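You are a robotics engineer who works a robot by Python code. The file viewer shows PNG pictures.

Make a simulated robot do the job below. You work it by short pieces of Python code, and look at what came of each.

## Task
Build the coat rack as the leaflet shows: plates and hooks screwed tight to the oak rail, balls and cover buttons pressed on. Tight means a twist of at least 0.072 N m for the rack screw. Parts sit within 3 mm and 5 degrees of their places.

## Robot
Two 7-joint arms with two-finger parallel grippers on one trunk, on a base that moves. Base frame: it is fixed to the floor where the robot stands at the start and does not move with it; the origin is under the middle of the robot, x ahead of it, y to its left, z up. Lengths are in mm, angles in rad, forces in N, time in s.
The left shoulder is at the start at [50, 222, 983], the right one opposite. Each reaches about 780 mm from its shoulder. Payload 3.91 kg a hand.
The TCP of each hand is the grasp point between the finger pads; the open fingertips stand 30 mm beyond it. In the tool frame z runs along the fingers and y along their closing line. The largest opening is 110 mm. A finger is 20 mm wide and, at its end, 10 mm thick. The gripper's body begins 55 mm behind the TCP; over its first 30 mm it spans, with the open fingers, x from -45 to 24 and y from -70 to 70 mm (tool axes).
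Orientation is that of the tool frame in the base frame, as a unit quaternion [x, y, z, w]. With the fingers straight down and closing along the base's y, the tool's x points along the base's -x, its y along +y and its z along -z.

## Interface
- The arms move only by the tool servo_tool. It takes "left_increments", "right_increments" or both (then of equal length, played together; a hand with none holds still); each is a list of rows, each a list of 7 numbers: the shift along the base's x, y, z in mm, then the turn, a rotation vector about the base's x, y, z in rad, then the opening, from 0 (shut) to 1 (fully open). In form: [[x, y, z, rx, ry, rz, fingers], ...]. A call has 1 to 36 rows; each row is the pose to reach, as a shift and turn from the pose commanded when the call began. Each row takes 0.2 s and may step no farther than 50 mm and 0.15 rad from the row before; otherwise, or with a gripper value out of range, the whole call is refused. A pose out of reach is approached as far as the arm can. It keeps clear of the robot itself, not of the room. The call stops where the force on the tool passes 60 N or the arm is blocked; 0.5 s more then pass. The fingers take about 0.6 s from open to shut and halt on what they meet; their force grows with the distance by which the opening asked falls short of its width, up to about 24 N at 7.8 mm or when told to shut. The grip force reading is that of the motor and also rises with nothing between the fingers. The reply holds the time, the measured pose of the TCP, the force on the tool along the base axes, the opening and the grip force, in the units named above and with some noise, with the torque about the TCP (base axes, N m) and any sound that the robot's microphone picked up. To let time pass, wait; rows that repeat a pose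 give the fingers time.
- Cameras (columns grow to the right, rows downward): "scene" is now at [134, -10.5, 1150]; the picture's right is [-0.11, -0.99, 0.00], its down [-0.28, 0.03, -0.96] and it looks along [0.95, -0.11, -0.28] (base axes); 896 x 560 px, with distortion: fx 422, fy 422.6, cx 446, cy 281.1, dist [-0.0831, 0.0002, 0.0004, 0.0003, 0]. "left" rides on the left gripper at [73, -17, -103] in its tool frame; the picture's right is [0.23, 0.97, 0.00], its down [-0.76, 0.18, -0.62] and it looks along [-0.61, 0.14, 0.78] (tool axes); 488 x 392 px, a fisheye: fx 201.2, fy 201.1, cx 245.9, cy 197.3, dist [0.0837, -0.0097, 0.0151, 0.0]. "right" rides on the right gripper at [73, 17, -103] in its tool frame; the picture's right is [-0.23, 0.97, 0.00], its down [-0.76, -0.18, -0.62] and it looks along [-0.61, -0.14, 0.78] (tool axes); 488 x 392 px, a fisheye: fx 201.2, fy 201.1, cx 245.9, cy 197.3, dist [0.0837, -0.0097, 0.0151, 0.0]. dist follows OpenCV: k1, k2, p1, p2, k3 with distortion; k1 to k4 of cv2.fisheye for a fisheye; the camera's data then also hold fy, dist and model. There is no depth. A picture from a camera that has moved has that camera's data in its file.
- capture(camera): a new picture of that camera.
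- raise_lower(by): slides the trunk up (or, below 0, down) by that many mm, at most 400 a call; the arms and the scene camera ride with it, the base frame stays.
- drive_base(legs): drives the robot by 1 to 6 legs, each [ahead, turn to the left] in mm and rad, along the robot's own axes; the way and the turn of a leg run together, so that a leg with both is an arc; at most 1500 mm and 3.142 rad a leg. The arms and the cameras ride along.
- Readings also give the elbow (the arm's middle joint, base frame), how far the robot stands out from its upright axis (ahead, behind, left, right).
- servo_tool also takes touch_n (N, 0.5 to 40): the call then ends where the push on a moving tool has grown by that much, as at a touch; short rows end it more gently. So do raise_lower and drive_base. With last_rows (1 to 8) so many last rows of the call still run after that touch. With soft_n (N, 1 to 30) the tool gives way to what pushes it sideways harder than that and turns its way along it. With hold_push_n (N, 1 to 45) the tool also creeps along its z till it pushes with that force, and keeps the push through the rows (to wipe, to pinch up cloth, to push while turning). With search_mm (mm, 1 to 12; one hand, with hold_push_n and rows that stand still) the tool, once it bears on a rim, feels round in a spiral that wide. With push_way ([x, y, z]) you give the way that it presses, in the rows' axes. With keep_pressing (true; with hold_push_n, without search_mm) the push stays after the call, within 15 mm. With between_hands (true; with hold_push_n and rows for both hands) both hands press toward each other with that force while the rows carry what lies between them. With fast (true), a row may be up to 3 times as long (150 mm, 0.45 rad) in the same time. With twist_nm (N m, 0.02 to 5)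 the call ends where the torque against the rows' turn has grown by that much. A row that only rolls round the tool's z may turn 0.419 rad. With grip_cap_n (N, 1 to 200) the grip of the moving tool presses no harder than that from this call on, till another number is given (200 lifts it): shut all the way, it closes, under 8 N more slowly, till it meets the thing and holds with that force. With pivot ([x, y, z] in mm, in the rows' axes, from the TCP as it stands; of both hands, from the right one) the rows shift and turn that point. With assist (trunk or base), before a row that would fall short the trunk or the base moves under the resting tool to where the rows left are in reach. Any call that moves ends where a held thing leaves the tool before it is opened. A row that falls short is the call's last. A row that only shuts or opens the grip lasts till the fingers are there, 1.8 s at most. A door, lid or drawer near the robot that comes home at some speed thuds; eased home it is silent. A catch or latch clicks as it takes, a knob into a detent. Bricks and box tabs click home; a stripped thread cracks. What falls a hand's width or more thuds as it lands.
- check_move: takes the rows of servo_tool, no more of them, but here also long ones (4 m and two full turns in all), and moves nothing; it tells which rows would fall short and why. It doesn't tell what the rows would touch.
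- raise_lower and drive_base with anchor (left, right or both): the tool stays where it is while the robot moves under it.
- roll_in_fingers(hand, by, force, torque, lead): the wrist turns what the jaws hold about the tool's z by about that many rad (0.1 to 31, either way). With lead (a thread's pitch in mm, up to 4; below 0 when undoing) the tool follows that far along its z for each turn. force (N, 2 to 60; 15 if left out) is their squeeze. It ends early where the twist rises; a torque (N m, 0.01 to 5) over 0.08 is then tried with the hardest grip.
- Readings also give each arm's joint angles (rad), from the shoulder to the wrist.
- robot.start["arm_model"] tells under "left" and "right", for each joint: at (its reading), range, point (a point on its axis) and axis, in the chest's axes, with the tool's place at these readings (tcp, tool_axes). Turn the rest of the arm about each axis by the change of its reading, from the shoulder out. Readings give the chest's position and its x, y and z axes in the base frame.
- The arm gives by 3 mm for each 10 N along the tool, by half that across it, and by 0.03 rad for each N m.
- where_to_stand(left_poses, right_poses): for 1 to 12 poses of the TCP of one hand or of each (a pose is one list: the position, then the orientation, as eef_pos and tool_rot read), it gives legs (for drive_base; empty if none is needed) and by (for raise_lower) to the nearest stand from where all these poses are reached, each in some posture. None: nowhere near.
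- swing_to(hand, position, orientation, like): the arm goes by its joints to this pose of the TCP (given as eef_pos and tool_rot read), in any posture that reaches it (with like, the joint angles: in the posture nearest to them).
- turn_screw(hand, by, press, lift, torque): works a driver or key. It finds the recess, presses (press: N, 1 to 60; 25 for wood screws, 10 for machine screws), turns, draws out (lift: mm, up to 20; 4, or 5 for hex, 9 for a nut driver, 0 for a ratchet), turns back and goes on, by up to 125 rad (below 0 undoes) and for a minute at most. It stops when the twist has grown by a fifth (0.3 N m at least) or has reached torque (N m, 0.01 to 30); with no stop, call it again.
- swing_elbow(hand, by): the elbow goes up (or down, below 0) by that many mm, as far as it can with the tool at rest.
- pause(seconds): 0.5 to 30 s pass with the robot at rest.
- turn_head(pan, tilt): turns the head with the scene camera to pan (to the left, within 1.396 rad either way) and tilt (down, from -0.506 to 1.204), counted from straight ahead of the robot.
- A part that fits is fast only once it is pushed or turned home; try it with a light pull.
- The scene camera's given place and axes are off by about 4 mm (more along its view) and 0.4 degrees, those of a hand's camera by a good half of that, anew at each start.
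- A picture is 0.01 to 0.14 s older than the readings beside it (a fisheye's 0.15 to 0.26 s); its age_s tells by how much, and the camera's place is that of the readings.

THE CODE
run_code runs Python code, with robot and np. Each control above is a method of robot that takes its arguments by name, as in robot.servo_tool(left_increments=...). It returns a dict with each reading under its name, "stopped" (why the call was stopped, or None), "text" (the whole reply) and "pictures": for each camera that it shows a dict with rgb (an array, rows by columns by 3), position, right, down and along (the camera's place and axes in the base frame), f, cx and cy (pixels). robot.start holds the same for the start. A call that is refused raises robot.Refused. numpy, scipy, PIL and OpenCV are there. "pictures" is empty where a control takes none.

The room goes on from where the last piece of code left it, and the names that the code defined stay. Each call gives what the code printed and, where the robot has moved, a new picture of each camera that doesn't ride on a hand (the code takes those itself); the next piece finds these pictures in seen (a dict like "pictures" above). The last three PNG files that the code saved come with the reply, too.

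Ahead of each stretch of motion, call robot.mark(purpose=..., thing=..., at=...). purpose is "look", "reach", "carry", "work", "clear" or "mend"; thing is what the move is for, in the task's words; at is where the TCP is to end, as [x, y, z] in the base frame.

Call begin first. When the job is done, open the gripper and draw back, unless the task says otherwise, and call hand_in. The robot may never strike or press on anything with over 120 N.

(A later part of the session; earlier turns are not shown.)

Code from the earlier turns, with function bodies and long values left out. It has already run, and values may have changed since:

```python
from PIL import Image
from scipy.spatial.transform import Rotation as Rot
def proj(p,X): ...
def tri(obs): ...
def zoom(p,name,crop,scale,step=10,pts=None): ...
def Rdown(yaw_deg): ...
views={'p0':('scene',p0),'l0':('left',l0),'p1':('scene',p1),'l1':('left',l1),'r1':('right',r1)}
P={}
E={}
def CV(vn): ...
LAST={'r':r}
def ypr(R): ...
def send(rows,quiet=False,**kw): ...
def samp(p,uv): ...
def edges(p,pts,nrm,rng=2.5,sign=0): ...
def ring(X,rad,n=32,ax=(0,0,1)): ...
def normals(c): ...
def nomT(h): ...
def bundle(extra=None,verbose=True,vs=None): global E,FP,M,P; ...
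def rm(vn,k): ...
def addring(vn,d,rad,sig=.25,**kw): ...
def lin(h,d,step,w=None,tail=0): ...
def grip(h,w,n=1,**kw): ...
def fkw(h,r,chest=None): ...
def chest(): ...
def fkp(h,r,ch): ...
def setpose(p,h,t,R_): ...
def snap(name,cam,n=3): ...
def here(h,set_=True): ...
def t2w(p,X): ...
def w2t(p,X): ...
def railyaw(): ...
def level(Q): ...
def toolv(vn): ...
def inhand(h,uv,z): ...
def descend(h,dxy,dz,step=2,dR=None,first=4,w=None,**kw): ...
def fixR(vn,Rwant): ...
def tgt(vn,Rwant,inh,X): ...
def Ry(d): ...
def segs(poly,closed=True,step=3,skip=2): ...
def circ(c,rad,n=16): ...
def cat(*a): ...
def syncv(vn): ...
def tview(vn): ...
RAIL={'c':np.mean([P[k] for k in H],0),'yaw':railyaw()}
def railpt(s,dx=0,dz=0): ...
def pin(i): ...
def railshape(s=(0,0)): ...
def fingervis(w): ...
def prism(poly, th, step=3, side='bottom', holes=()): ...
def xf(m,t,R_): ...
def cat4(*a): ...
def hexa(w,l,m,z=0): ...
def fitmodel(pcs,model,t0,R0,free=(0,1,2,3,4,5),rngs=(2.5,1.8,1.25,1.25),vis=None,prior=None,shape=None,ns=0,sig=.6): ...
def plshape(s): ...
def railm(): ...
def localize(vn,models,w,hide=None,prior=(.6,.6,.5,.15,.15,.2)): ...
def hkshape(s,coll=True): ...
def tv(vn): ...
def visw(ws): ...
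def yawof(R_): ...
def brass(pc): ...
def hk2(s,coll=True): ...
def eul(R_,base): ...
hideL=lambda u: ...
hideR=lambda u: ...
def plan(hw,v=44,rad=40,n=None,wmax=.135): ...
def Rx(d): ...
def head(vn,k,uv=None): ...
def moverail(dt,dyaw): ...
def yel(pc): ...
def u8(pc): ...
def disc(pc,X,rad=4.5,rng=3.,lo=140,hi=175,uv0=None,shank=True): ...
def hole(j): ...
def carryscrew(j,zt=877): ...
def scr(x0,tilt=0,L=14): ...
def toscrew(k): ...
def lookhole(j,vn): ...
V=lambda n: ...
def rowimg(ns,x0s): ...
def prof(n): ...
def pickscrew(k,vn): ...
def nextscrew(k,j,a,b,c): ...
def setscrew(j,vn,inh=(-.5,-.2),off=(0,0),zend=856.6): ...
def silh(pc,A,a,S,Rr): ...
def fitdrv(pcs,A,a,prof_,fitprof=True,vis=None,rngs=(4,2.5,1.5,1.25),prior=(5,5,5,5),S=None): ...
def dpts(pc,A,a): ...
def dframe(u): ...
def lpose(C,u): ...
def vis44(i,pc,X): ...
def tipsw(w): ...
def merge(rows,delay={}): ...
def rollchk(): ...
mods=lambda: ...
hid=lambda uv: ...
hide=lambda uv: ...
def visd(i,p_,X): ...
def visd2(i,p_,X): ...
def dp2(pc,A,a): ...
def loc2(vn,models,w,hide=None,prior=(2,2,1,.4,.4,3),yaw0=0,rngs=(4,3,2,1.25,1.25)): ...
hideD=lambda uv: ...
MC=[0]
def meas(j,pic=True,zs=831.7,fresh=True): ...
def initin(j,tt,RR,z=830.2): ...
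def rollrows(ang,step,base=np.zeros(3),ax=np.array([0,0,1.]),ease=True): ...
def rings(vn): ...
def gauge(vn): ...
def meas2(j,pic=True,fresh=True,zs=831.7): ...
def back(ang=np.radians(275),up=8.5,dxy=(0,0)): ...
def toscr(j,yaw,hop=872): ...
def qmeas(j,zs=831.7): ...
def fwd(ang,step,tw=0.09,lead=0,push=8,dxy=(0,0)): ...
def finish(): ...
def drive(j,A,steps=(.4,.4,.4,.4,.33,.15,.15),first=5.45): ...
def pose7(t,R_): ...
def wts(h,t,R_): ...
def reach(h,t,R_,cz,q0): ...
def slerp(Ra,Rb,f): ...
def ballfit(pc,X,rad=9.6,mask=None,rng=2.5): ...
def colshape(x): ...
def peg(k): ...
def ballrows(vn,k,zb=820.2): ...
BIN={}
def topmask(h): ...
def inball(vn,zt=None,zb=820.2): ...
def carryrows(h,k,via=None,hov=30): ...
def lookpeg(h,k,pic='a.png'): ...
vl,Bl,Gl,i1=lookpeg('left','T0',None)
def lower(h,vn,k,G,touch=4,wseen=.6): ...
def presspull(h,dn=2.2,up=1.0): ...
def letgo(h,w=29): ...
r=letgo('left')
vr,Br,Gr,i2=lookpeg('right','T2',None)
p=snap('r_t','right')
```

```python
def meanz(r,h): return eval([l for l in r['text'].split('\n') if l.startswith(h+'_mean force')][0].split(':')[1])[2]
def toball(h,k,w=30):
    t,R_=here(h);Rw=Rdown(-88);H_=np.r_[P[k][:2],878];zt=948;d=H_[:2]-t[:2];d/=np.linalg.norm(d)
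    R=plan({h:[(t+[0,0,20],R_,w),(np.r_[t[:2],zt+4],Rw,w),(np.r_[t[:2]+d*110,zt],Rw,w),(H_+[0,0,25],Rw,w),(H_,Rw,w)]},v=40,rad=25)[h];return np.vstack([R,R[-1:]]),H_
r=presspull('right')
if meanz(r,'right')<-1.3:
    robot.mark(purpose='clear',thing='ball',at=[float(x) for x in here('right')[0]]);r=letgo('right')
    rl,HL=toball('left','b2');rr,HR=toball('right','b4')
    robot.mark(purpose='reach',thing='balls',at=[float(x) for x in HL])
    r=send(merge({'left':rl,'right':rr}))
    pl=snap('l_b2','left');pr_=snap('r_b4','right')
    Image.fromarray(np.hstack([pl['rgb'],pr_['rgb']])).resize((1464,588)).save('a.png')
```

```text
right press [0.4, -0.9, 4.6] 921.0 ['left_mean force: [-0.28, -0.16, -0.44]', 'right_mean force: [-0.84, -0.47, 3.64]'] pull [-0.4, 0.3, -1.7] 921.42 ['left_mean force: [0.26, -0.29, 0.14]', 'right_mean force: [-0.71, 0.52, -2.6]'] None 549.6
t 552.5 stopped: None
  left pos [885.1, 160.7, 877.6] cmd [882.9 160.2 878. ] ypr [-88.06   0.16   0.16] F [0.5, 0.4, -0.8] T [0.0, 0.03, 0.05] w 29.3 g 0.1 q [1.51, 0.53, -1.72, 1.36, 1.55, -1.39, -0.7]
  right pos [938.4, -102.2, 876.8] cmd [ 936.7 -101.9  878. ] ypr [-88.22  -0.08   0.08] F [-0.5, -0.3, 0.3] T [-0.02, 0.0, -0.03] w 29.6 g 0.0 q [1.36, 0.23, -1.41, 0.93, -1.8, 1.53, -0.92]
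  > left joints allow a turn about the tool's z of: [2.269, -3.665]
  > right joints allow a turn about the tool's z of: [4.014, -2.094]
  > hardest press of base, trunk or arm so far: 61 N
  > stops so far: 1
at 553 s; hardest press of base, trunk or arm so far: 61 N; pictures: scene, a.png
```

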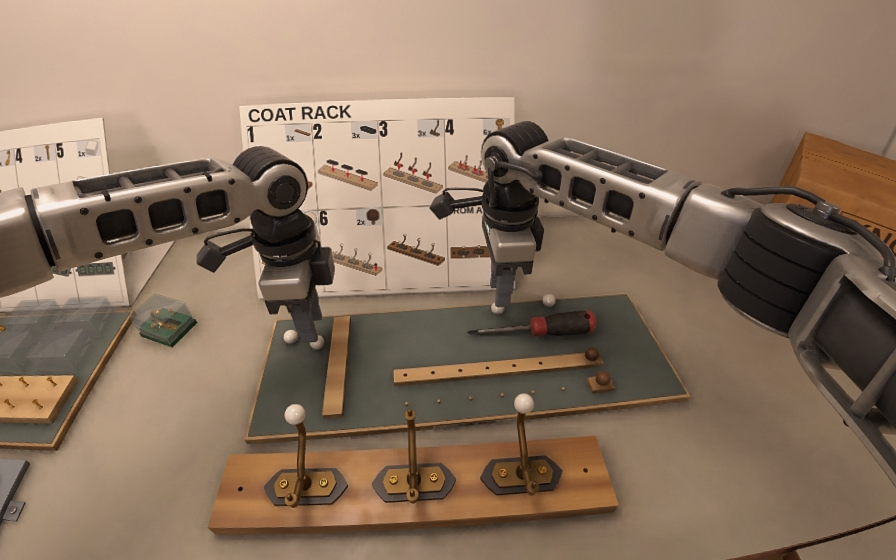

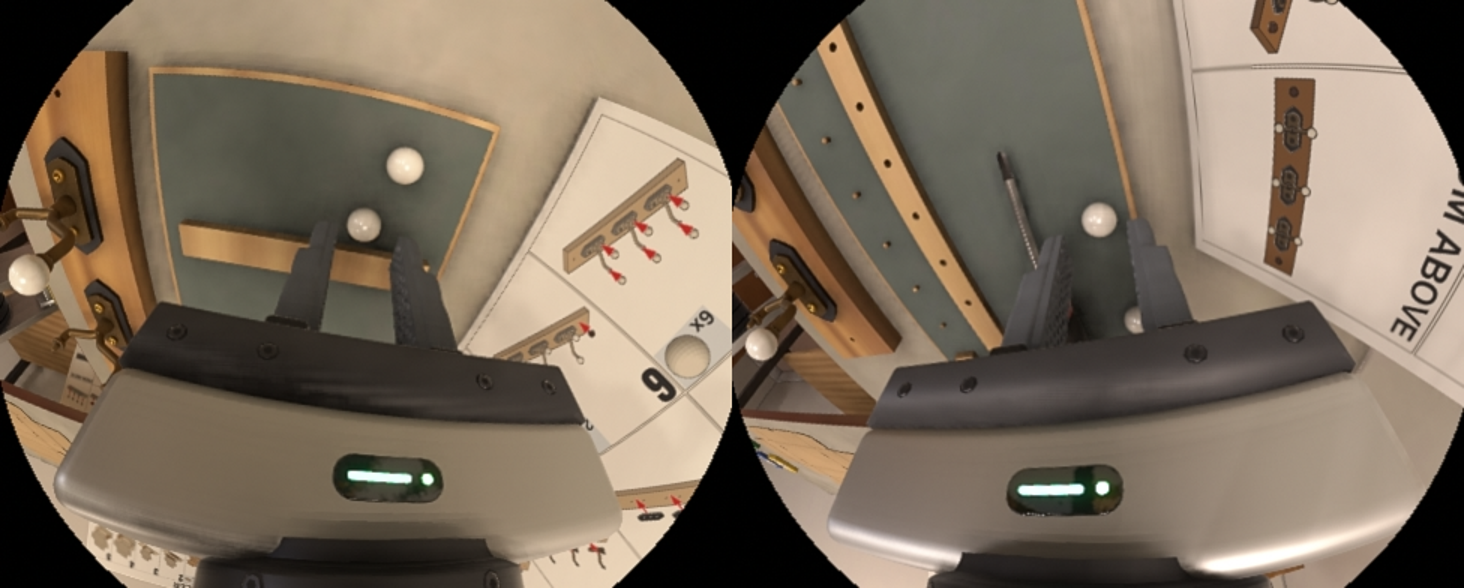

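```python
def railupd():
    MC[0]+=1;sn='s%d'%MC[0];snap(sn,'scene');E[sn]=E['s_a'].copy();pc=CV(sn)
    c=RAIL['c'];m=cat4(*[xf(m_,t_-c,Rq) for m_,t_,Rq in mods()])
    t1,R1,x,e,X=fitmodel([pc],m,c,np.eye(3),free=(0,1,5),rngs=(3,2,1.25,1.25))
    dy=np.degrees(Rot.from_matrix(R1).as_rotvec()[2]);print('rail moved',(t1-c).round(2),round(dy,2),'res',round(e,2));moverail(t1-c,dy);return sn
sn=railupd()
for vn in('l_b2','r_b4'): loc2(vn,mods(),30,prior=(.7,.7,.5,.15,.15,.25),rngs=(3,2,1.25,1.25));print(toolv(vn)[0])
for k in('b1','b2','b4','b5'):
    vs_=[v for v in('l_b3','r_b6','l_b2','r_b4',sn) if (v[0]=='s' or (v[0]=='l')==(k in('b1','b2'))) and not(v=='r_b4' and k=='b5') and not(v==sn and k in('b2','b4','b1'))]
    if len(vs_)>1: print(k,tri([(CV(v),ballfit(CV(v),P[k])[0]) for v in vs_]))
def pickballs(lv=None,lk=None,rv=None,rk=None):
    rows={}
    if lv: rows['left'],B=ballrows(lv,lk)
    if rv: rows['right'],B=ballrows(rv,rk)
    robot.mark(purpose='reach',thing='balls',at=[float(x) for x in B+[0,0,24.3]])
    z0={h:(toolv(v)[0][2],here(h)[0][2]) for h,v in(('left',lv),('right',rv)) if v}
    r=send(rows,quiet=True);r=send({h:np.zeros((1,7)) for h in rows})
    for h in rows:
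        vn=h[0]+'_g%d'%MC[0];snap(vn,h);zt=z0[h][0]+here(h)[0][2]-z0[h][1]-820.2;BIN[h]=inball(vn,zt)[0]
    Image.fromarray(np.hstack([zoom(views[h[0]+'_g%d'%MC[0]][1],None,(200,130,290,220),7) for h in rows])).save('a.png')
```

```text
rail moved [0.15 0.53 0.  ] 0.01 res 0.17
l_b2 loc [ 0.07  0.11 -0.28  0.01 -0.07 -0.04] res 0.132 93
[883.06 160.96 877.99]
r_b4 loc [ 0.1   0.51 -0.54  0.06 -0.13 -0.13] res 0.166 121
[ 936.64 -102.86  878.16]
b1 (array([894.06, 200.05, 819.6 ]), [array([0. , 0.3]), array([-0.1, -0.3])])
b2 (array([882.13, 160.27, 819.91]), [array([0.1, 0.3]), array([-0.1, -0.3])])
b4 (array([ 936.89, -101.97,  820.35]), [array([-0.2, -0.4]), array([0.2, 0.4])])
b5 (array([ 949.82, -183.58,  819.91]), [array([-0.5, -0.4]), array([ 0.2, -0.4])])
at 553 s; hardest press of base, trunk or arm so far: 61 N; pictures: none, as the robot has not moved
```

```python
pickballs('l_b2','b2','r_b4','b4')
```

```text
left b2 [882.25 160.14 820.2 ] 9.72 move [ -0.61  -0.82 -33.49]
right b4 [ 936.75 -101.67  820.2 ] 9.62 move [  0.45   1.2  -33.66]
t 554.5 stopped: None
  left pos [882.7, 159.5, 843.4] cmd [882.5 160.2 844.2] ypr [-88.06   0.16  -0.  ] F [-0.5, -0.3, 0.2] T [0.01, 0.02, 0.03] w 18.5 g 24.3 q [1.47, 0.51, -1.76, 1.33, 1.54, -1.32, -0.71]
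  right pos [937.0, -100.7, 841.8] cmd [ 937.2 -101.1  844. ] ypr [-88.22   0.08   0.08] F [0.5, 0.4, -0.4] T [0.01, -0.01, -0.02] w 18.2 g 23.1 q [1.31, 0.2, -1.43, 0.88, -1.82, 1.48, -0.94]
  > left joints allow a turn about the tool's z of: [2.269, -3.665]
  > right joints allow a turn about the tool's z of: [4.014, -1.92]
  > hardest press of base, trunk or arm so far: 61 N
  > stops so far: 1
left ball in tool [-0.02 -0.22 24.46] px [242.58 168.07] rad 9.77 0.16
right ball in tool [-1.84 -0.3  23.46] px [244.69 170.07] rad 9.75 0.12
at 555 s; hardest press of base, trunk or arm so far: 61 N; pictures: scene, a.png
```

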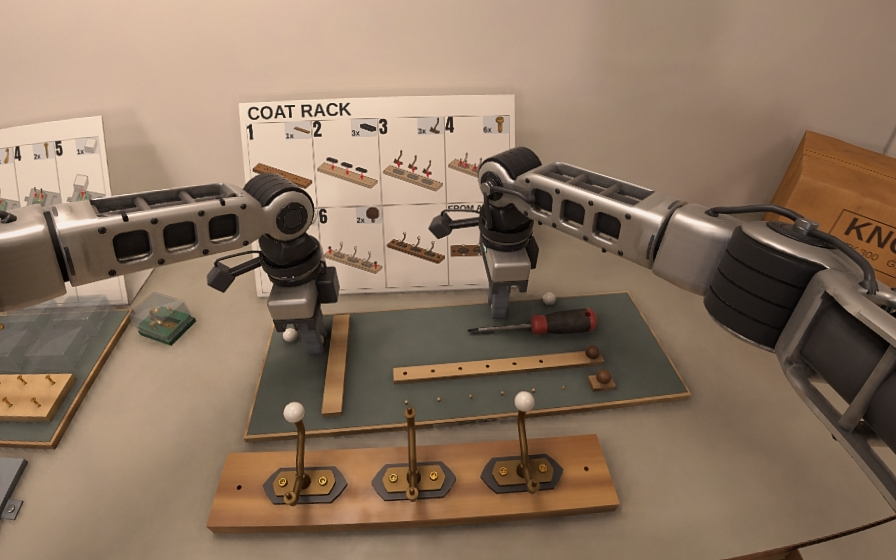

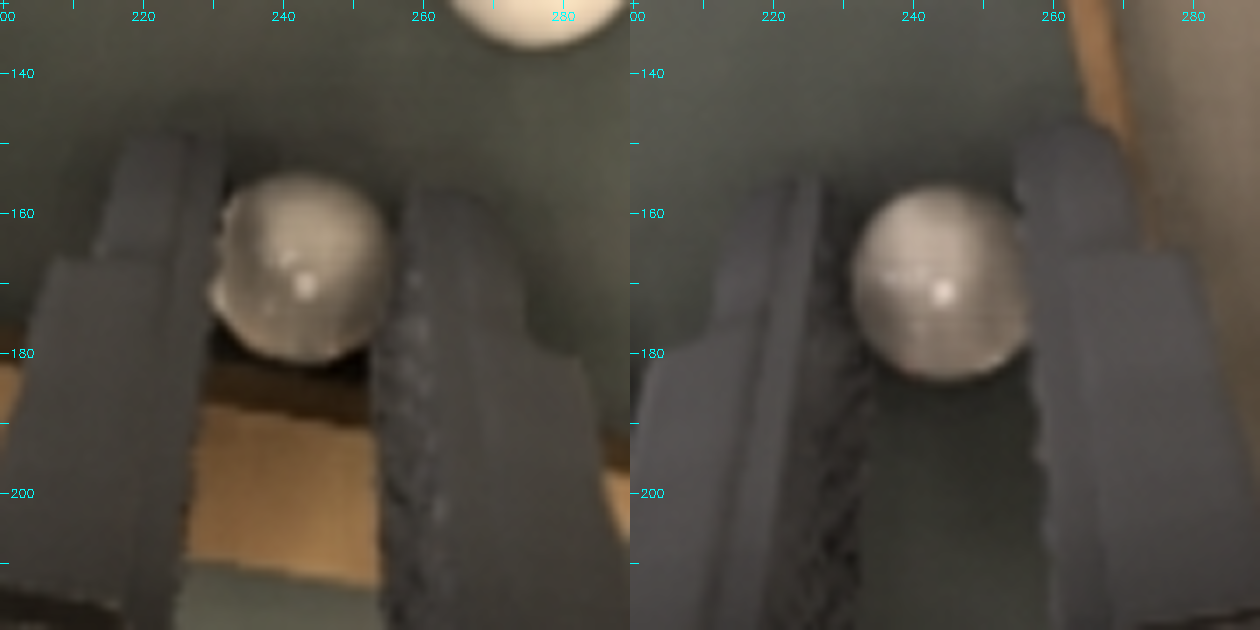

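```python
def carryrows(h,k,hov=31,zt=953):
    t,R_=here(h);Rw=Rdown(ypr(R_)[0]);T=peg(k)+[0,0,hov]-Rw@BIN[h];d=T[:2]-t[:2];L=np.linalg.norm(d);d/=L
    if k[0]=='T': w=[(t+[0,0,22],R_,0),(np.r_[t[:2]+d*max(0,L-75),T[2]+3],Rw,0),(T,Rw,0)]
    else: w=[(t+[0,0,22],R_,0),(np.r_[t[:2]+d*max(0,L-150),zt],Rw,0),(np.r_[T[:2]-d*8,zt],Rw,0),(T,Rw,0)]
    R=plan({h:w},v=40,rad=24)[h];return np.vstack([R,R[-1:]]),T
def lookpeg(h,k):
    MC[0]+=1;vn='%sp%d'%(h[0],MC[0]);snap(vn,h);c=proj(tv(vn),BIN[h])
    hd=lambda uv:np.hypot(uv[:,0]-c[0],uv[:,1]-c[1])<17
    loc2(vn,mods(),18.6,hd,prior=(1,1,.8,.25,.25,.4),rngs=(3,2,1.25,1.25));pc=CV(vn);tt,RR=toolv(vn);G=peg(k)
    vis=lambda i,p_,X:fingervis(17)(i,p_,X)&(np.hypot(*(proj(p_,X)-c).T)>15.5)
    t_,_,x,e,X=fitmodel([pc],colshape([0,-1]),G,np.eye(3),free=(0,1),vis=vis,prior=[1.5]*6,rngs=(2,1.5,1.25,1.25))
    Bw=tt+RR@BIN[h];print(' tcp',tt.round(2),ypr(RR),'ball',Bw.round(2),'peg',G.round(2),'seen',(t_-G).round(2),len(X),round(e,2),'ball-peg',(Bw-t_).round(2))
    pts=proj(pc,np.vstack([ring(t_,5.8,16,(0,0,1)),ring(t_+[0,0,7],1.4,6,(0,0,1)),ring(Bw,9.6,16,Bw-pc['position'])]))
    return vn,t_,zoom(pc,None,(213,122,273,187),11,pts=pts)
rl,TLh=carryrows('left','S0');rr,TRh=carryrows('right','S2');rows=merge({'left':rl,'right':rr})
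print(robot.check_move(left_increments=rows['left'].round(4).tolist(),right_increments=rows['right'].round(4).tolist())['text'])
robot.mark(purpose='carry',thing='balls',at=[float(x) for x in TLh])
r=send(rows)
vl,Gl,i1=lookpeg('left','S0');vr,Gr,i2=lookpeg('right','S2')
Image.fromarray(np.hstack([i1,i2])).save('a.png')
```

```text
every row is in reach
t 557.2 stopped: None
  left pos [650.0, 137.7, 918.9] cmd [649.6 136.5 918.5] ypr [-87.89  -0.24  -0.08] F [0.1, -0.1, -0.5] T [0.03, -0.01, 0.0] w 18.5 g 23.8 q [1.64, 0.8, -1.77, 2.39, 1.49, -1.44, 0.05]
  right pos [652.6, -89.8, 917.0] cmd [652.  -91.2 917.6] ypr [-88.22   0.08   0.08] F [-0.3, -0.3, 0.4] T [-0.02, 0.0, -0.03] w 18.2 g 23.9 q [1.34, 0.62, -1.47, 2.31, -1.73, 1.67, 0.07]
  > left joints allow a turn about the tool's z of: [2.967, -2.967]
  > right joints allow a turn about the tool's z of: [2.967, -2.967]
  > hardest press of base, trunk or arm so far: 61 N
  > stops so far: 1
lp44 loc [ 0.31  0.48 -0.02  0.09 -0.05 -0.39] res 0.201 115
 tcp [649.45 137.01 919.14] [-87.8   -0.22  -0.08] ball [649.32 136.95 894.69] peg [649.34 136.49 863.02] seen [0.38 1.33 0.  ] 18 0.24 ball-peg [-0.4  -0.87 31.67]
rp45 loc [ 0.71  0.55 -1.15  0.01 -0.08 -0.28] res 0.178 154
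 tcp [651.64 -91.43 919.48] [-88.08  -0.01  -0.08] ball [651.41 -93.31 896.02] peg [651.76 -93.08 863.14] seen [-0.09  0.27  0.  ] 19 0.19 ball-peg [-0.27 -0.5  32.89]
at 557 s; hardest press of base, trunk or arm so far: 61 N; pictures: scene, a.png
```

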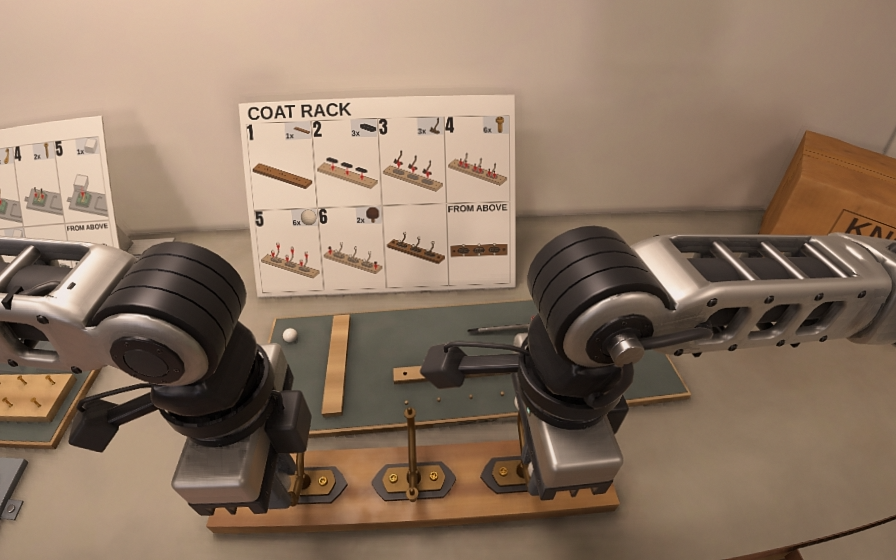

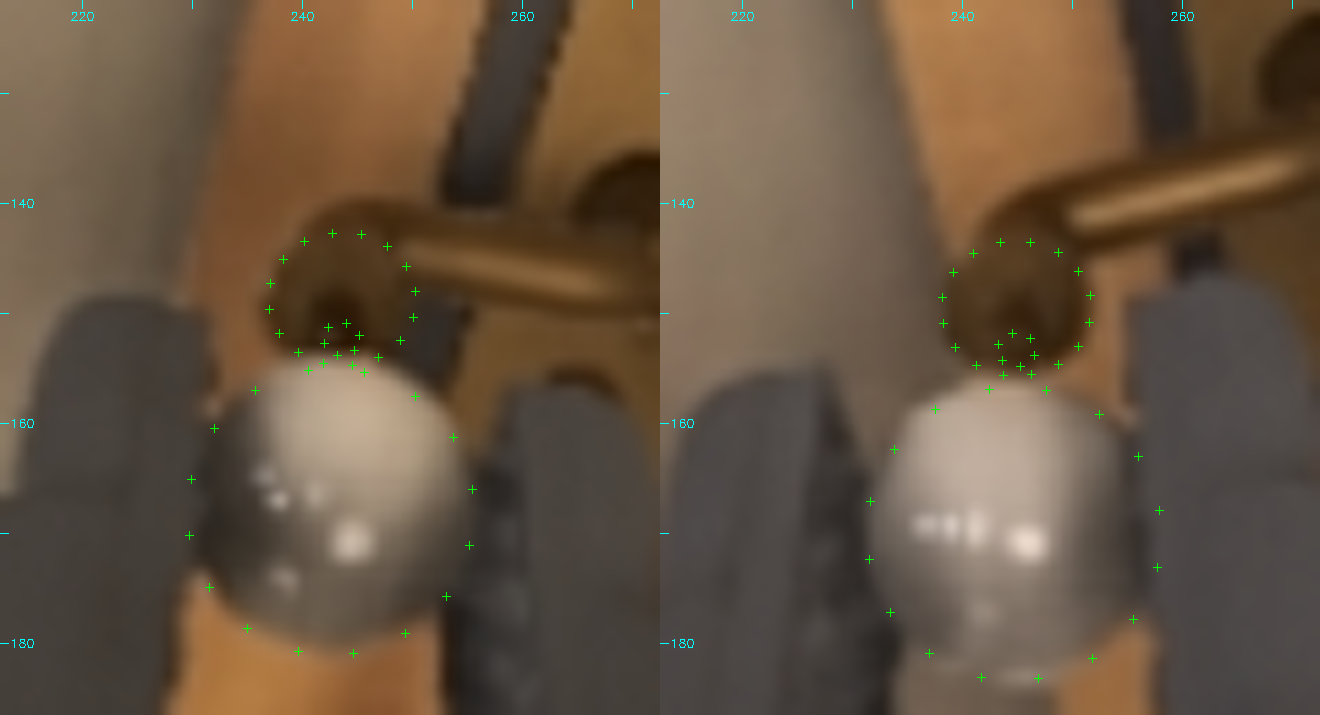

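```python
def seatball(h,vn,k,G,wseen=.5):
    lower(h,vn,k,G,wseen=wseen);ok='snap' in LAST['r']['text']
    if not ok: print('NO SNAP');return False
    r=presspull(h)
    if meanz(r,h)>-1.3: print('PULL WEAK');return False
    robot.mark(purpose='clear',thing='ball',at=[float(x) for x in here(h)[0]]);letgo(h);return True
ok=seatball('left',vl,'S0',Gl,.2)
if ok:
    vr,Gr,i2=lookpeg('right','S2');ok=seatball('right',vr,'S2',Gr,.5)
pl=snap('l_t','left');pr_=snap('r_t','right')
Image.fromarray(np.hstack([zoom(p_,None,(200,120,290,210),7) for p_ in(pl,pr_)])).save('a.png')
```

```text
move [  0.19  -0.23 -22.97]
t 560.0 stopped: stopped in row 10 (left hand): the force on the tool changed by as much as was asked; the commanded pose now lies on the row's line, as far along as the tool got
  left pos [649.3, 137.2, 896.6] cmd [649.3 137.2 896.6] ypr [-87.89  -0.32   0.01] F [-0.5, 0.4, 0.3] T [-0.04, -0.1, -0.03] w 18.5 g 24.0 q [1.58, 0.79, -1.81, 2.38, 1.41, -1.41, 0.06]
  > left joints allow a turn about the tool's z of: [2.967, -2.967]
  > heard: snap
  > hardest press of base, trunk or arm so far: 61 N
  > stops so far: 1
  > stopped in row 10 (left hand): the force on the tool changed by as much as was asked; the commanded pose now lies on the row's line, as far along as the tool got
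went [ -0.06  -0.87 -22.92] ball centre over collar 8.75
left press [-0.1, 1.2, 5.2] 896.36 ['left_mean force: [-0.83, 0.89, 5.36]', 'right_mean force: [-0.31, 0.01, -0.27]'] pull [-1.4, 0.4, -2.9] 896.3 ['left_mean force: [-1.14, 0.38, -2.74]', 'right_mean force: [0.24, -0.2, -0.74]'] None 561.4
rp46 loc [ 0.14  0.67 -0.7   0.   -0.06 -0.33] res 0.167 155
 tcp [652.21 -91.54 919.03] [-87.93  -0.02  -0.08] ball [651.98 -93.43 895.57] peg [651.76 -93.08 863.14] seen [-0.2  0.1  0. ] 18 0.09 ball-peg [ 0.42 -0.45 32.44]
move [ -0.31   0.37 -23.74]
t 564.7 stopped: stopped in row 10 (right hand): the force on the tool changed by as much as was asked; the commanded pose now lies on the row's line, as far along as the tool got
  right pos [651.9, -89.8, 895.5] cmd [651.9 -89.8 895.5] ypr [-88.06   0.32  -0.01] F [0.1, 0.0, -2.2] T [0.01, 0.09, 0.0] w 18.2 g 23.6 q [1.3, 0.62, -1.52, 2.29, -1.8, 1.64, 0.06]
  > right joints allow a turn about the tool's z of: [2.967, -2.967]
  > heard: snap
  > hardest press of base, trunk or arm so far: 61 N
  > stops so far: 1
  > stopped in row 10 (right hand): the force on the tool changed by as much as was asked; the commanded pose now lies on the row's line, as far along as the tool got
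went [ -0.5    0.58 -23.12] ball centre over collar 9.32
right press [0.3, -0.3, 2.6] 894.84 ['left_mean force: [-0.1, -0.31, 0.11]', 'right_mean force: [0.1, -1.08, 2.32]'] pull [0.3, 0.0, -7.0] 895.12 ['left_mean force: [0.18, 0.01, 0.3]', 'right_mean force: [0.14, 1.14, -5.89]'] None 566.0
at 567 s; hardest press of base, trunk or arm so far: 61 N; pictures: scene, a.png
```

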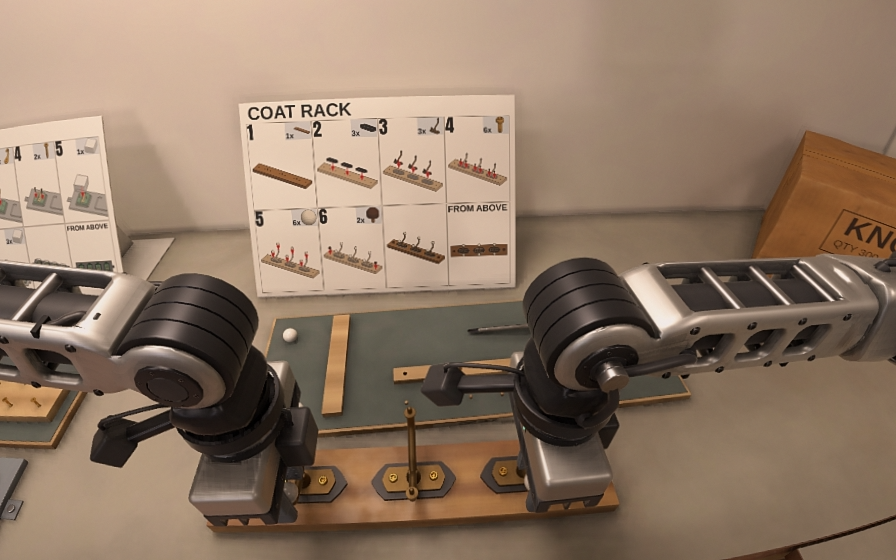

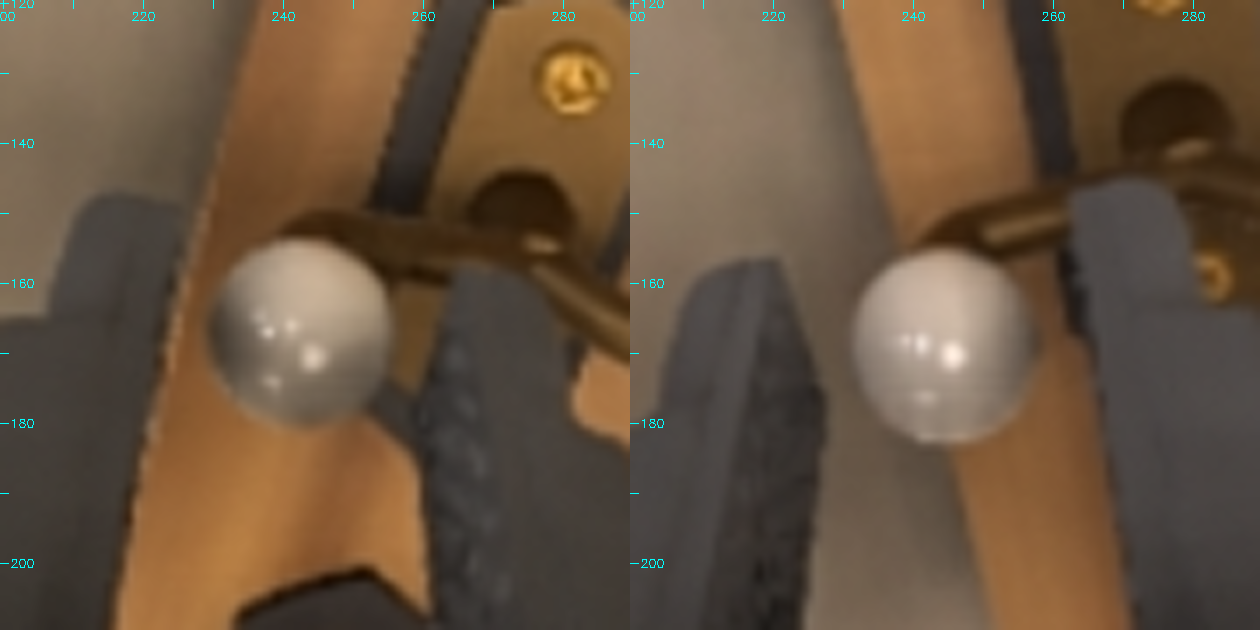

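```python
def toball(h,k,w=30,zt=953):
    t,R_=here(h);Rw=Rdown(-88);H_=np.r_[P[k][:2],878];d=H_[:2]-t[:2];d/=np.linalg.norm(d)
    R=plan({h:[(t+[0,0,22],R_,w),(np.r_[t[:2]+d*6,zt+2],Rw,w),(np.r_[t[:2]+d*140,zt],Rw,w),(H_+[0,0,22],Rw,w),(H_,Rw,w)]},v=42,rad=24)[h];return np.vstack([R,R[-1:]]),H_
P['b1']=np.array([894.1,200.05,820.]);P['b5']=np.array([949.8,-183.6,820.2])
rl,HL=toball('left','b1');rr,HR=toball('right','b5');rows=merge({'left':rl,'right':rr})
print(robot.check_move(left_increments=rows['left'].round(4).tolist(),right_increments=rows['right'].round(4).tolist())['text'])
robot.mark(purpose='reach',thing='balls',at=[float(x) for x in HL])
r=send(rows)
pl=snap('l_b1','left');pr_=snap('r_b5','right');sn=railupd()
for vn in('l_b1','r_b5'): loc2(vn,mods(),30,prior=(.7,.7,.5,.15,.15,.25),rngs=(3,2,1.25,1.25));print(toolv(vn)[0])
Image.fromarray(np.hstack([pl['rgb'],pr_['rgb']])).resize((1464,588)).save('a.png')
```

```text
every row is in reach
t 569.8 stopped: None
  left pos [894.6, 200.5, 878.2] cmd [894.1 200.1 878. ] ypr [-88.06   0.    -0.  ] F [-0.5, 0.1, 0.5] T [-0.01, 0.01, 0.02] w 29.9 g 0.1 q [1.52, 0.6, -1.73, 1.32, 1.58, -1.38, -0.81]
  right pos [950.0, -183.7, 877.9] cmd [ 949.8 -183.6  878. ] ypr [-88.06   0.    -0.  ] F [-0.3, -0.6, 0.2] T [-0.02, 0.02, -0.01] w 29.0 g 0.0 q [1.38, 0.38, -1.43, 0.92, -1.75, 1.52, -1.07]
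  > left joints allow a turn about the tool's z of: [2.094, -3.84]
  > right joints allow a turn about the tool's z of: [4.014, -1.92]
  > hardest press of base, trunk or arm so far: 61 N
  > stops so far: 1
rail moved [0.48 0.24 0.  ] -0.17 res 0.18
l_b1 loc [ 0.14 -0.27 -0.18 -0.05 -0.07 -0.05] res 0.203 92
[893.43 200.23 877.78]
r_b5 loc [ 0.02  0.5  -0.13  0.03 -0.04 -0.15] res 0.085 61
[ 949.79 -183.92  879.11]
at 570 s; hardest press of base, trunk or arm so far: 61 N; pictures: scene, a.png
```

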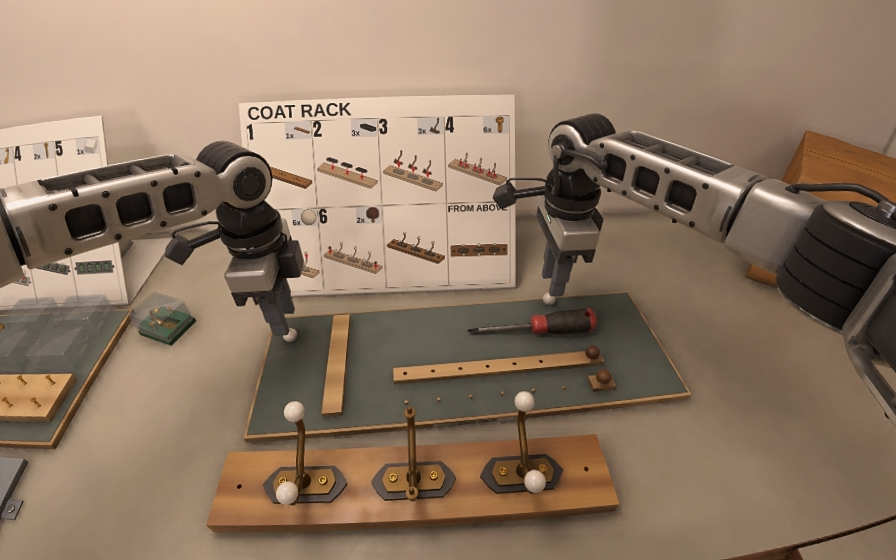

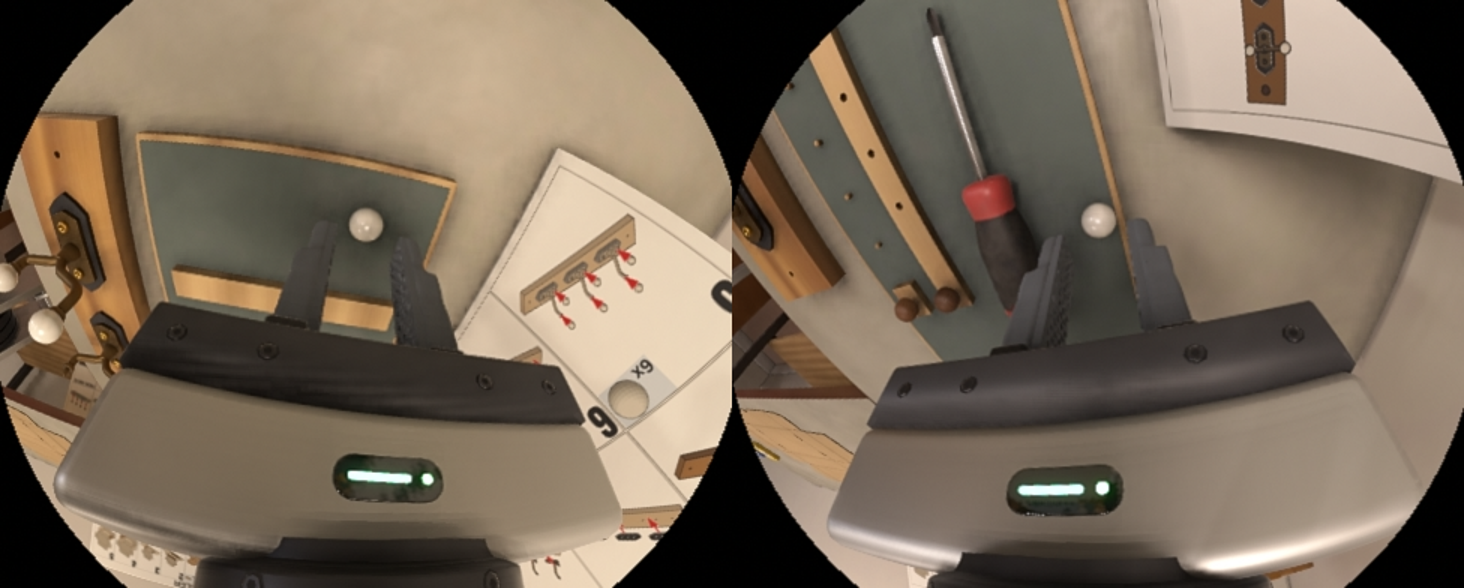

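```python
pickballs('l_b1','b1','r_b5','b5')
```

```text
left b1 [893.6  199.72 820.2 ] 9.66 move [  0.37  -0.5  -33.28]
right b5 [ 949.28 -183.38  820.2 ] 9.67 move [ -0.16   0.56 -34.61]
t 571.7 stopped: None
  left pos [894.3, 201.3, 843.8] cmd [893.9 199.5 844.3] ypr [-88.06  -0.16   0.  ] F [0.4, -0.9, 1.1] T [-0.02, 0.02, -0.02] w 18.8 g 24.3 q [1.46, 0.58, -1.74, 1.29, 1.54, -1.32, -0.82]
  right pos [949.8, -183.0, 843.0] cmd [ 949.6 -182.9  844.4] ypr [-88.06   0.08   0.08] F [0.2, -0.1, 0.5] T [-0.03, -0.01, 0.01] w 18.7 g 23.9 q [1.33, 0.36, -1.45, 0.88, -1.77, 1.45, -1.09]
  > left joints allow a turn about the tool's z of: [2.094, -3.84]
  > right joints allow a turn about the tool's z of: [4.189, -1.92]
  > hardest press of base, trunk or arm so far: 61 N
  > stops so far: 1
left ball in tool [ 0.2  -0.3  24.08] px [242.53 168.06] rad 9.85 0.16
right ball in tool [-1.04 -0.09 23.13] px [244.72 169.32] rad 9.76 0.11
at 572 s; hardest press of base, trunk or arm so far: 61 N; pictures: scene, a.png
```

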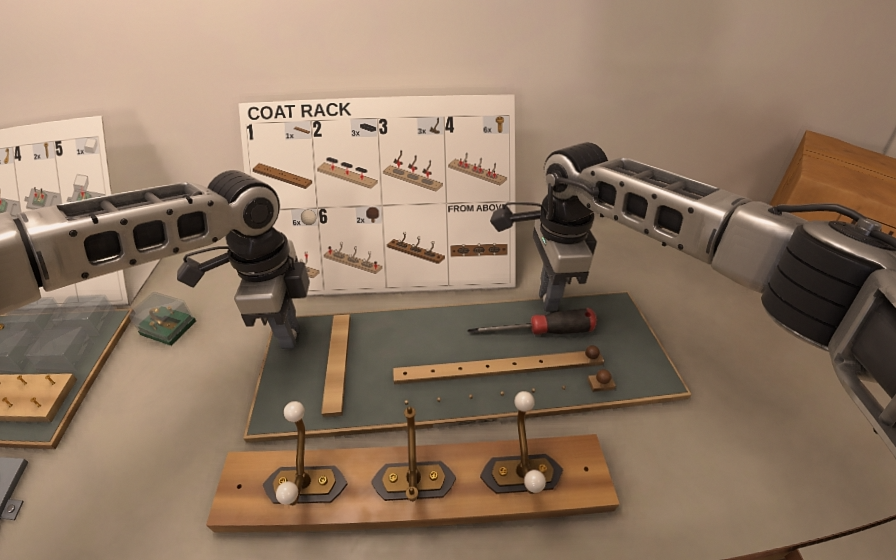

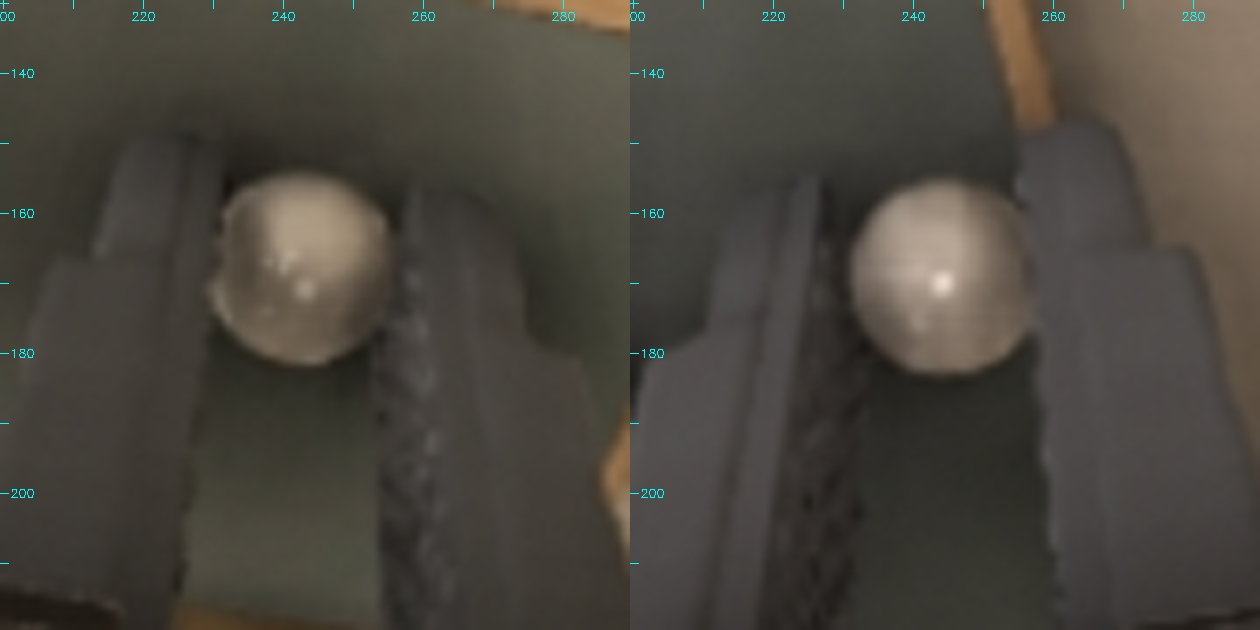

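```python
t,R_=here('right');Rw=Rdown(ypr(R_)[0]);T=peg('T1')+[0,0,31]-Rw@BIN['right'];d=T[:2]-t[:2];L=np.linalg.norm(d);d/=L
rr=plan({'right':[(t+[0,0,62],R_,0),(np.r_[t[:2]+d*(L-75),T[2]+3],Rw,0),(T,Rw,0)]},v=40,rad=26)['right'];rr=np.vstack([rr,rr[-1:]])
tl,Rl=here('left');rl=plan({'left':[(tl+[0,0,30],Rl,0),(np.array([770,235,953.]),Rl,0)]},v=24,rad=26)['left']
rows=merge({'left':rl,'right':rr})
print(robot.check_move(left_increments=rows['left'].round(4).tolist(),right_increments=rows['right'].round(4).tolist())['text'])
robot.mark(purpose='carry',thing='balls',at=[float(x) for x in T])
r=send(rows)
vr,Gr,i2=lookpeg('right','T1');Image.fromarray(i2).save('a.png')
```

```text
every row is in reach
t 574.5 stopped: None
  left pos [771.2, 234.7, 953.1] cmd [770. 235. 953.] ypr [-88.06  -0.16   0.  ] F [-0.3, -0.5, 0.3] T [-0.01, -0.04, -0.02] w 18.8 g 24.0 q [1.7, 0.99, -1.7, 1.97, 1.62, -1.52, -0.57]
  right pos [722.3, 24.8, 943.4] cmd [721.   24.1 943.2] ypr [-88.06   0.    -0.  ] F [0.2, -0.2, -0.3] T [0.0, -0.04, 0.02] w 18.7 g 23.6 q [1.42, 0.2, -1.43, 1.8, -1.7, 1.72, -0.02]
  > left joints allow a turn about the tool's z of: [2.443, -3.491]
  > right joints allow a turn about the tool's z of: [2.967, -2.967]
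  > hardest press of base, trunk or arm so far: 61 N
  > stops so far: 1
rp48 loc [-0.42  1.18 -0.53  0.07 -0.03 -0.35] res 0.128 166
 tcp [722.2   23.85 944.24] [-87.85  -0.12  -0.05] ball [722.2   22.79 921.11] peg [720.96  23.07 889.06] seen [0.56 0.54 0.  ] 16 0.11 ball-peg [ 0.68 -0.83 32.05]
at 575 s; hardest press of base, trunk or arm so far: 61 N; pictures: scene, a.png
```

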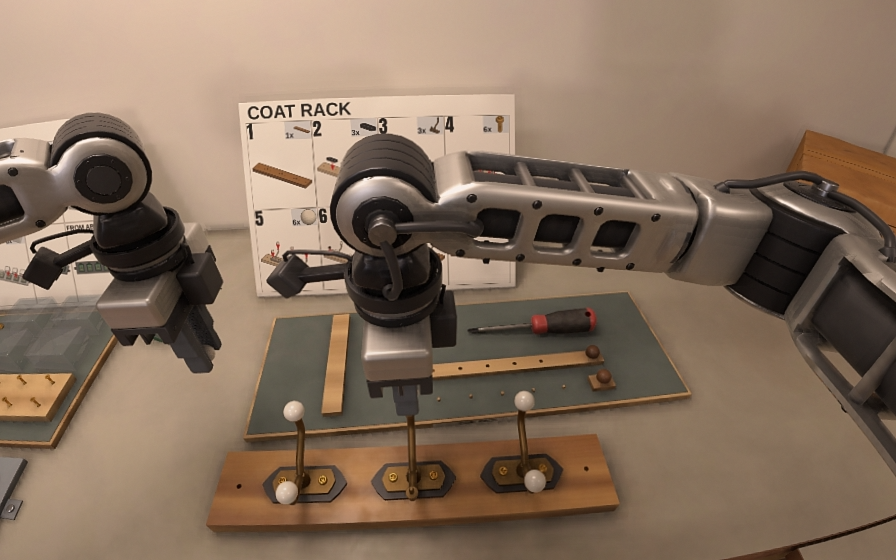

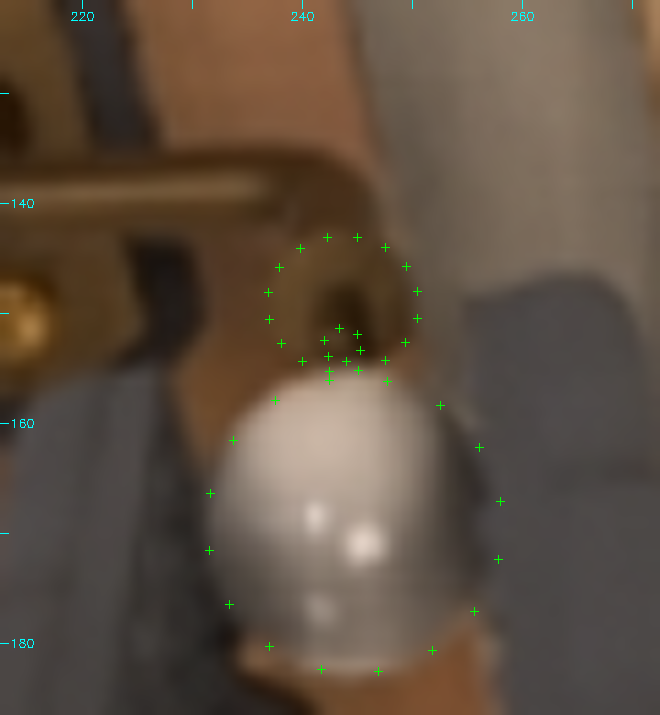

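```python
ok=seatball('right',vr,'T1',Gr,.5)
if ok:
    t,R_=here('right');Rw=Rdown(-88);HR=np.r_[P['t2'][:2],886]
    rr=plan({'right':[(t+[0,0,22],R_,29),(t+[20,-25,32],Rw,29),(np.array([800,-140,945.]),Rw,29),(HR+[0,0,22],Rw,29),(HR,Rw,29)]},v=42,rad=22)['right']
    tl,Rl=here('left');Rw=Rdown(ypr(Rl)[0]);T=peg('S1')+[0,0,31]-Rw@BIN['left'];d=T[:2]-tl[:2];d/=np.linalg.norm(d)
    rl=plan({'left':[(np.r_[T[:2]-d*14,953],Rw,0),(T,Rw,0)]},v=40,rad=24)['left']
    rows=merge({'left':np.vstack([rl,rl[-1:]]),'right':rr},{'left':3})
    print(robot.check_move(left_increments=rows['left'].round(4).tolist(),right_increments=rows['right'].round(4).tolist())['text'])
    print([(round(np.linalg.norm((tl+a[:3]-t-b[:3])[:2]))) for a,b in zip(rows['left'],rows['right'])])
    robot.mark(purpose='carry',thing='balls',at=[float(x) for x in T])
    r=send(rows)
    vl,Gl,i1=lookpeg('left','S1');Image.fromarray(i1).save('a.png')
    pr_=snap('r_t2','right');zoom(pr_,'b.png',(160,90,320,220),7);
```

```text
move [ -0.91   0.54 -23.35]
t 577.1 stopped: stopped in row 10 (right hand): the force on the tool changed by as much as was asked; the commanded pose now lies on the row's line, as far along as the tool got
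  right pos [721.3, 24.8, 919.5] cmd [721.3  24.8 919.5] ypr [-88.06   0.    -0.  ] F [-0.2, 0.5, -0.3] T [0.04, 0.06, -0.01] w 18.7 g 23.8 q [1.38, 0.2, -1.46, 1.8, -1.74, 1.68, -0.02]
  > right joints allow a turn about the tool's z of: [3.142, -2.967]
  > heard: snap
  > hardest press of base, trunk or arm so far: 61 N
  > stops so far: 1
  > stopped in row 10 (right hand): the force on the tool changed by as much as was asked; the commanded pose now lies on the row's line, as far along as the tool got
went [ -0.82  -0.04 -22.47] ball centre over collar 9.59
right press [0.9, -0.2, 4.3] 921.04 ['left_mean force: [-0.09, -0.27, -0.35]', 'right_mean force: [0.25, -0.14, 4.79]'] pull [0.5, 0.4, -3.5] 921.15 ['left_mean force: [0.08, 0.14, -0.11]', 'right_mean force: [-0.18, 0.48, -2.05]'] None 578.5
every row is in reach
[218, 242, 274, 291, 297, 306, 315, 327, 322, 306, 301, 300, 299, 299]
t 582.0 stopped: None
  left pos [651.2, 23.0, 918.4] cmd [651.2  22.  918.2] ypr [-88.06  -0.08  -0.08] F [0.8, 0.2, -0.1] T [0.02, -0.02, 0.0] w 18.8 g 24.2 q [1.62, 0.34, -1.72, 2.16, 1.54, -1.44, 0.27]
  right pos [835.9, -213.8, 885.3] cmd [ 834.9 -214.5  886. ] ypr [-88.06   0.    -0.  ] F [0.5, 0.6, 0.0] T [-0.04, 0.0, -0.01] w 28.8 g 0.0 q [1.32, 0.78, -1.41, 1.65, -1.75, 1.56, -0.75]
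  > left joints allow a turn about the tool's z of: [3.142, -2.618]
  > right joints allow a turn about the tool's z of: [3.84, -2.269]
  > hardest press of base, trunk or arm so far: 61 N
  > stops so far: 1
lp49 loc [ 0.21 -0.24  0.23  0.06 -0.07 -0.07] res 0.192 147
 tcp [651.24  22.32 918.34] [-87.97  -0.06  -0.14] ball [650.96  22.45 894.25] peg [650.85  22.17 863.14] seen [0.04 0.87 0.  ] 17 0.11 ball-peg [ 0.07 -0.59 31.11]
at 582 s; hardest press of base, trunk or arm so far: 61 N; pictures: scene, a.png, b.png
```

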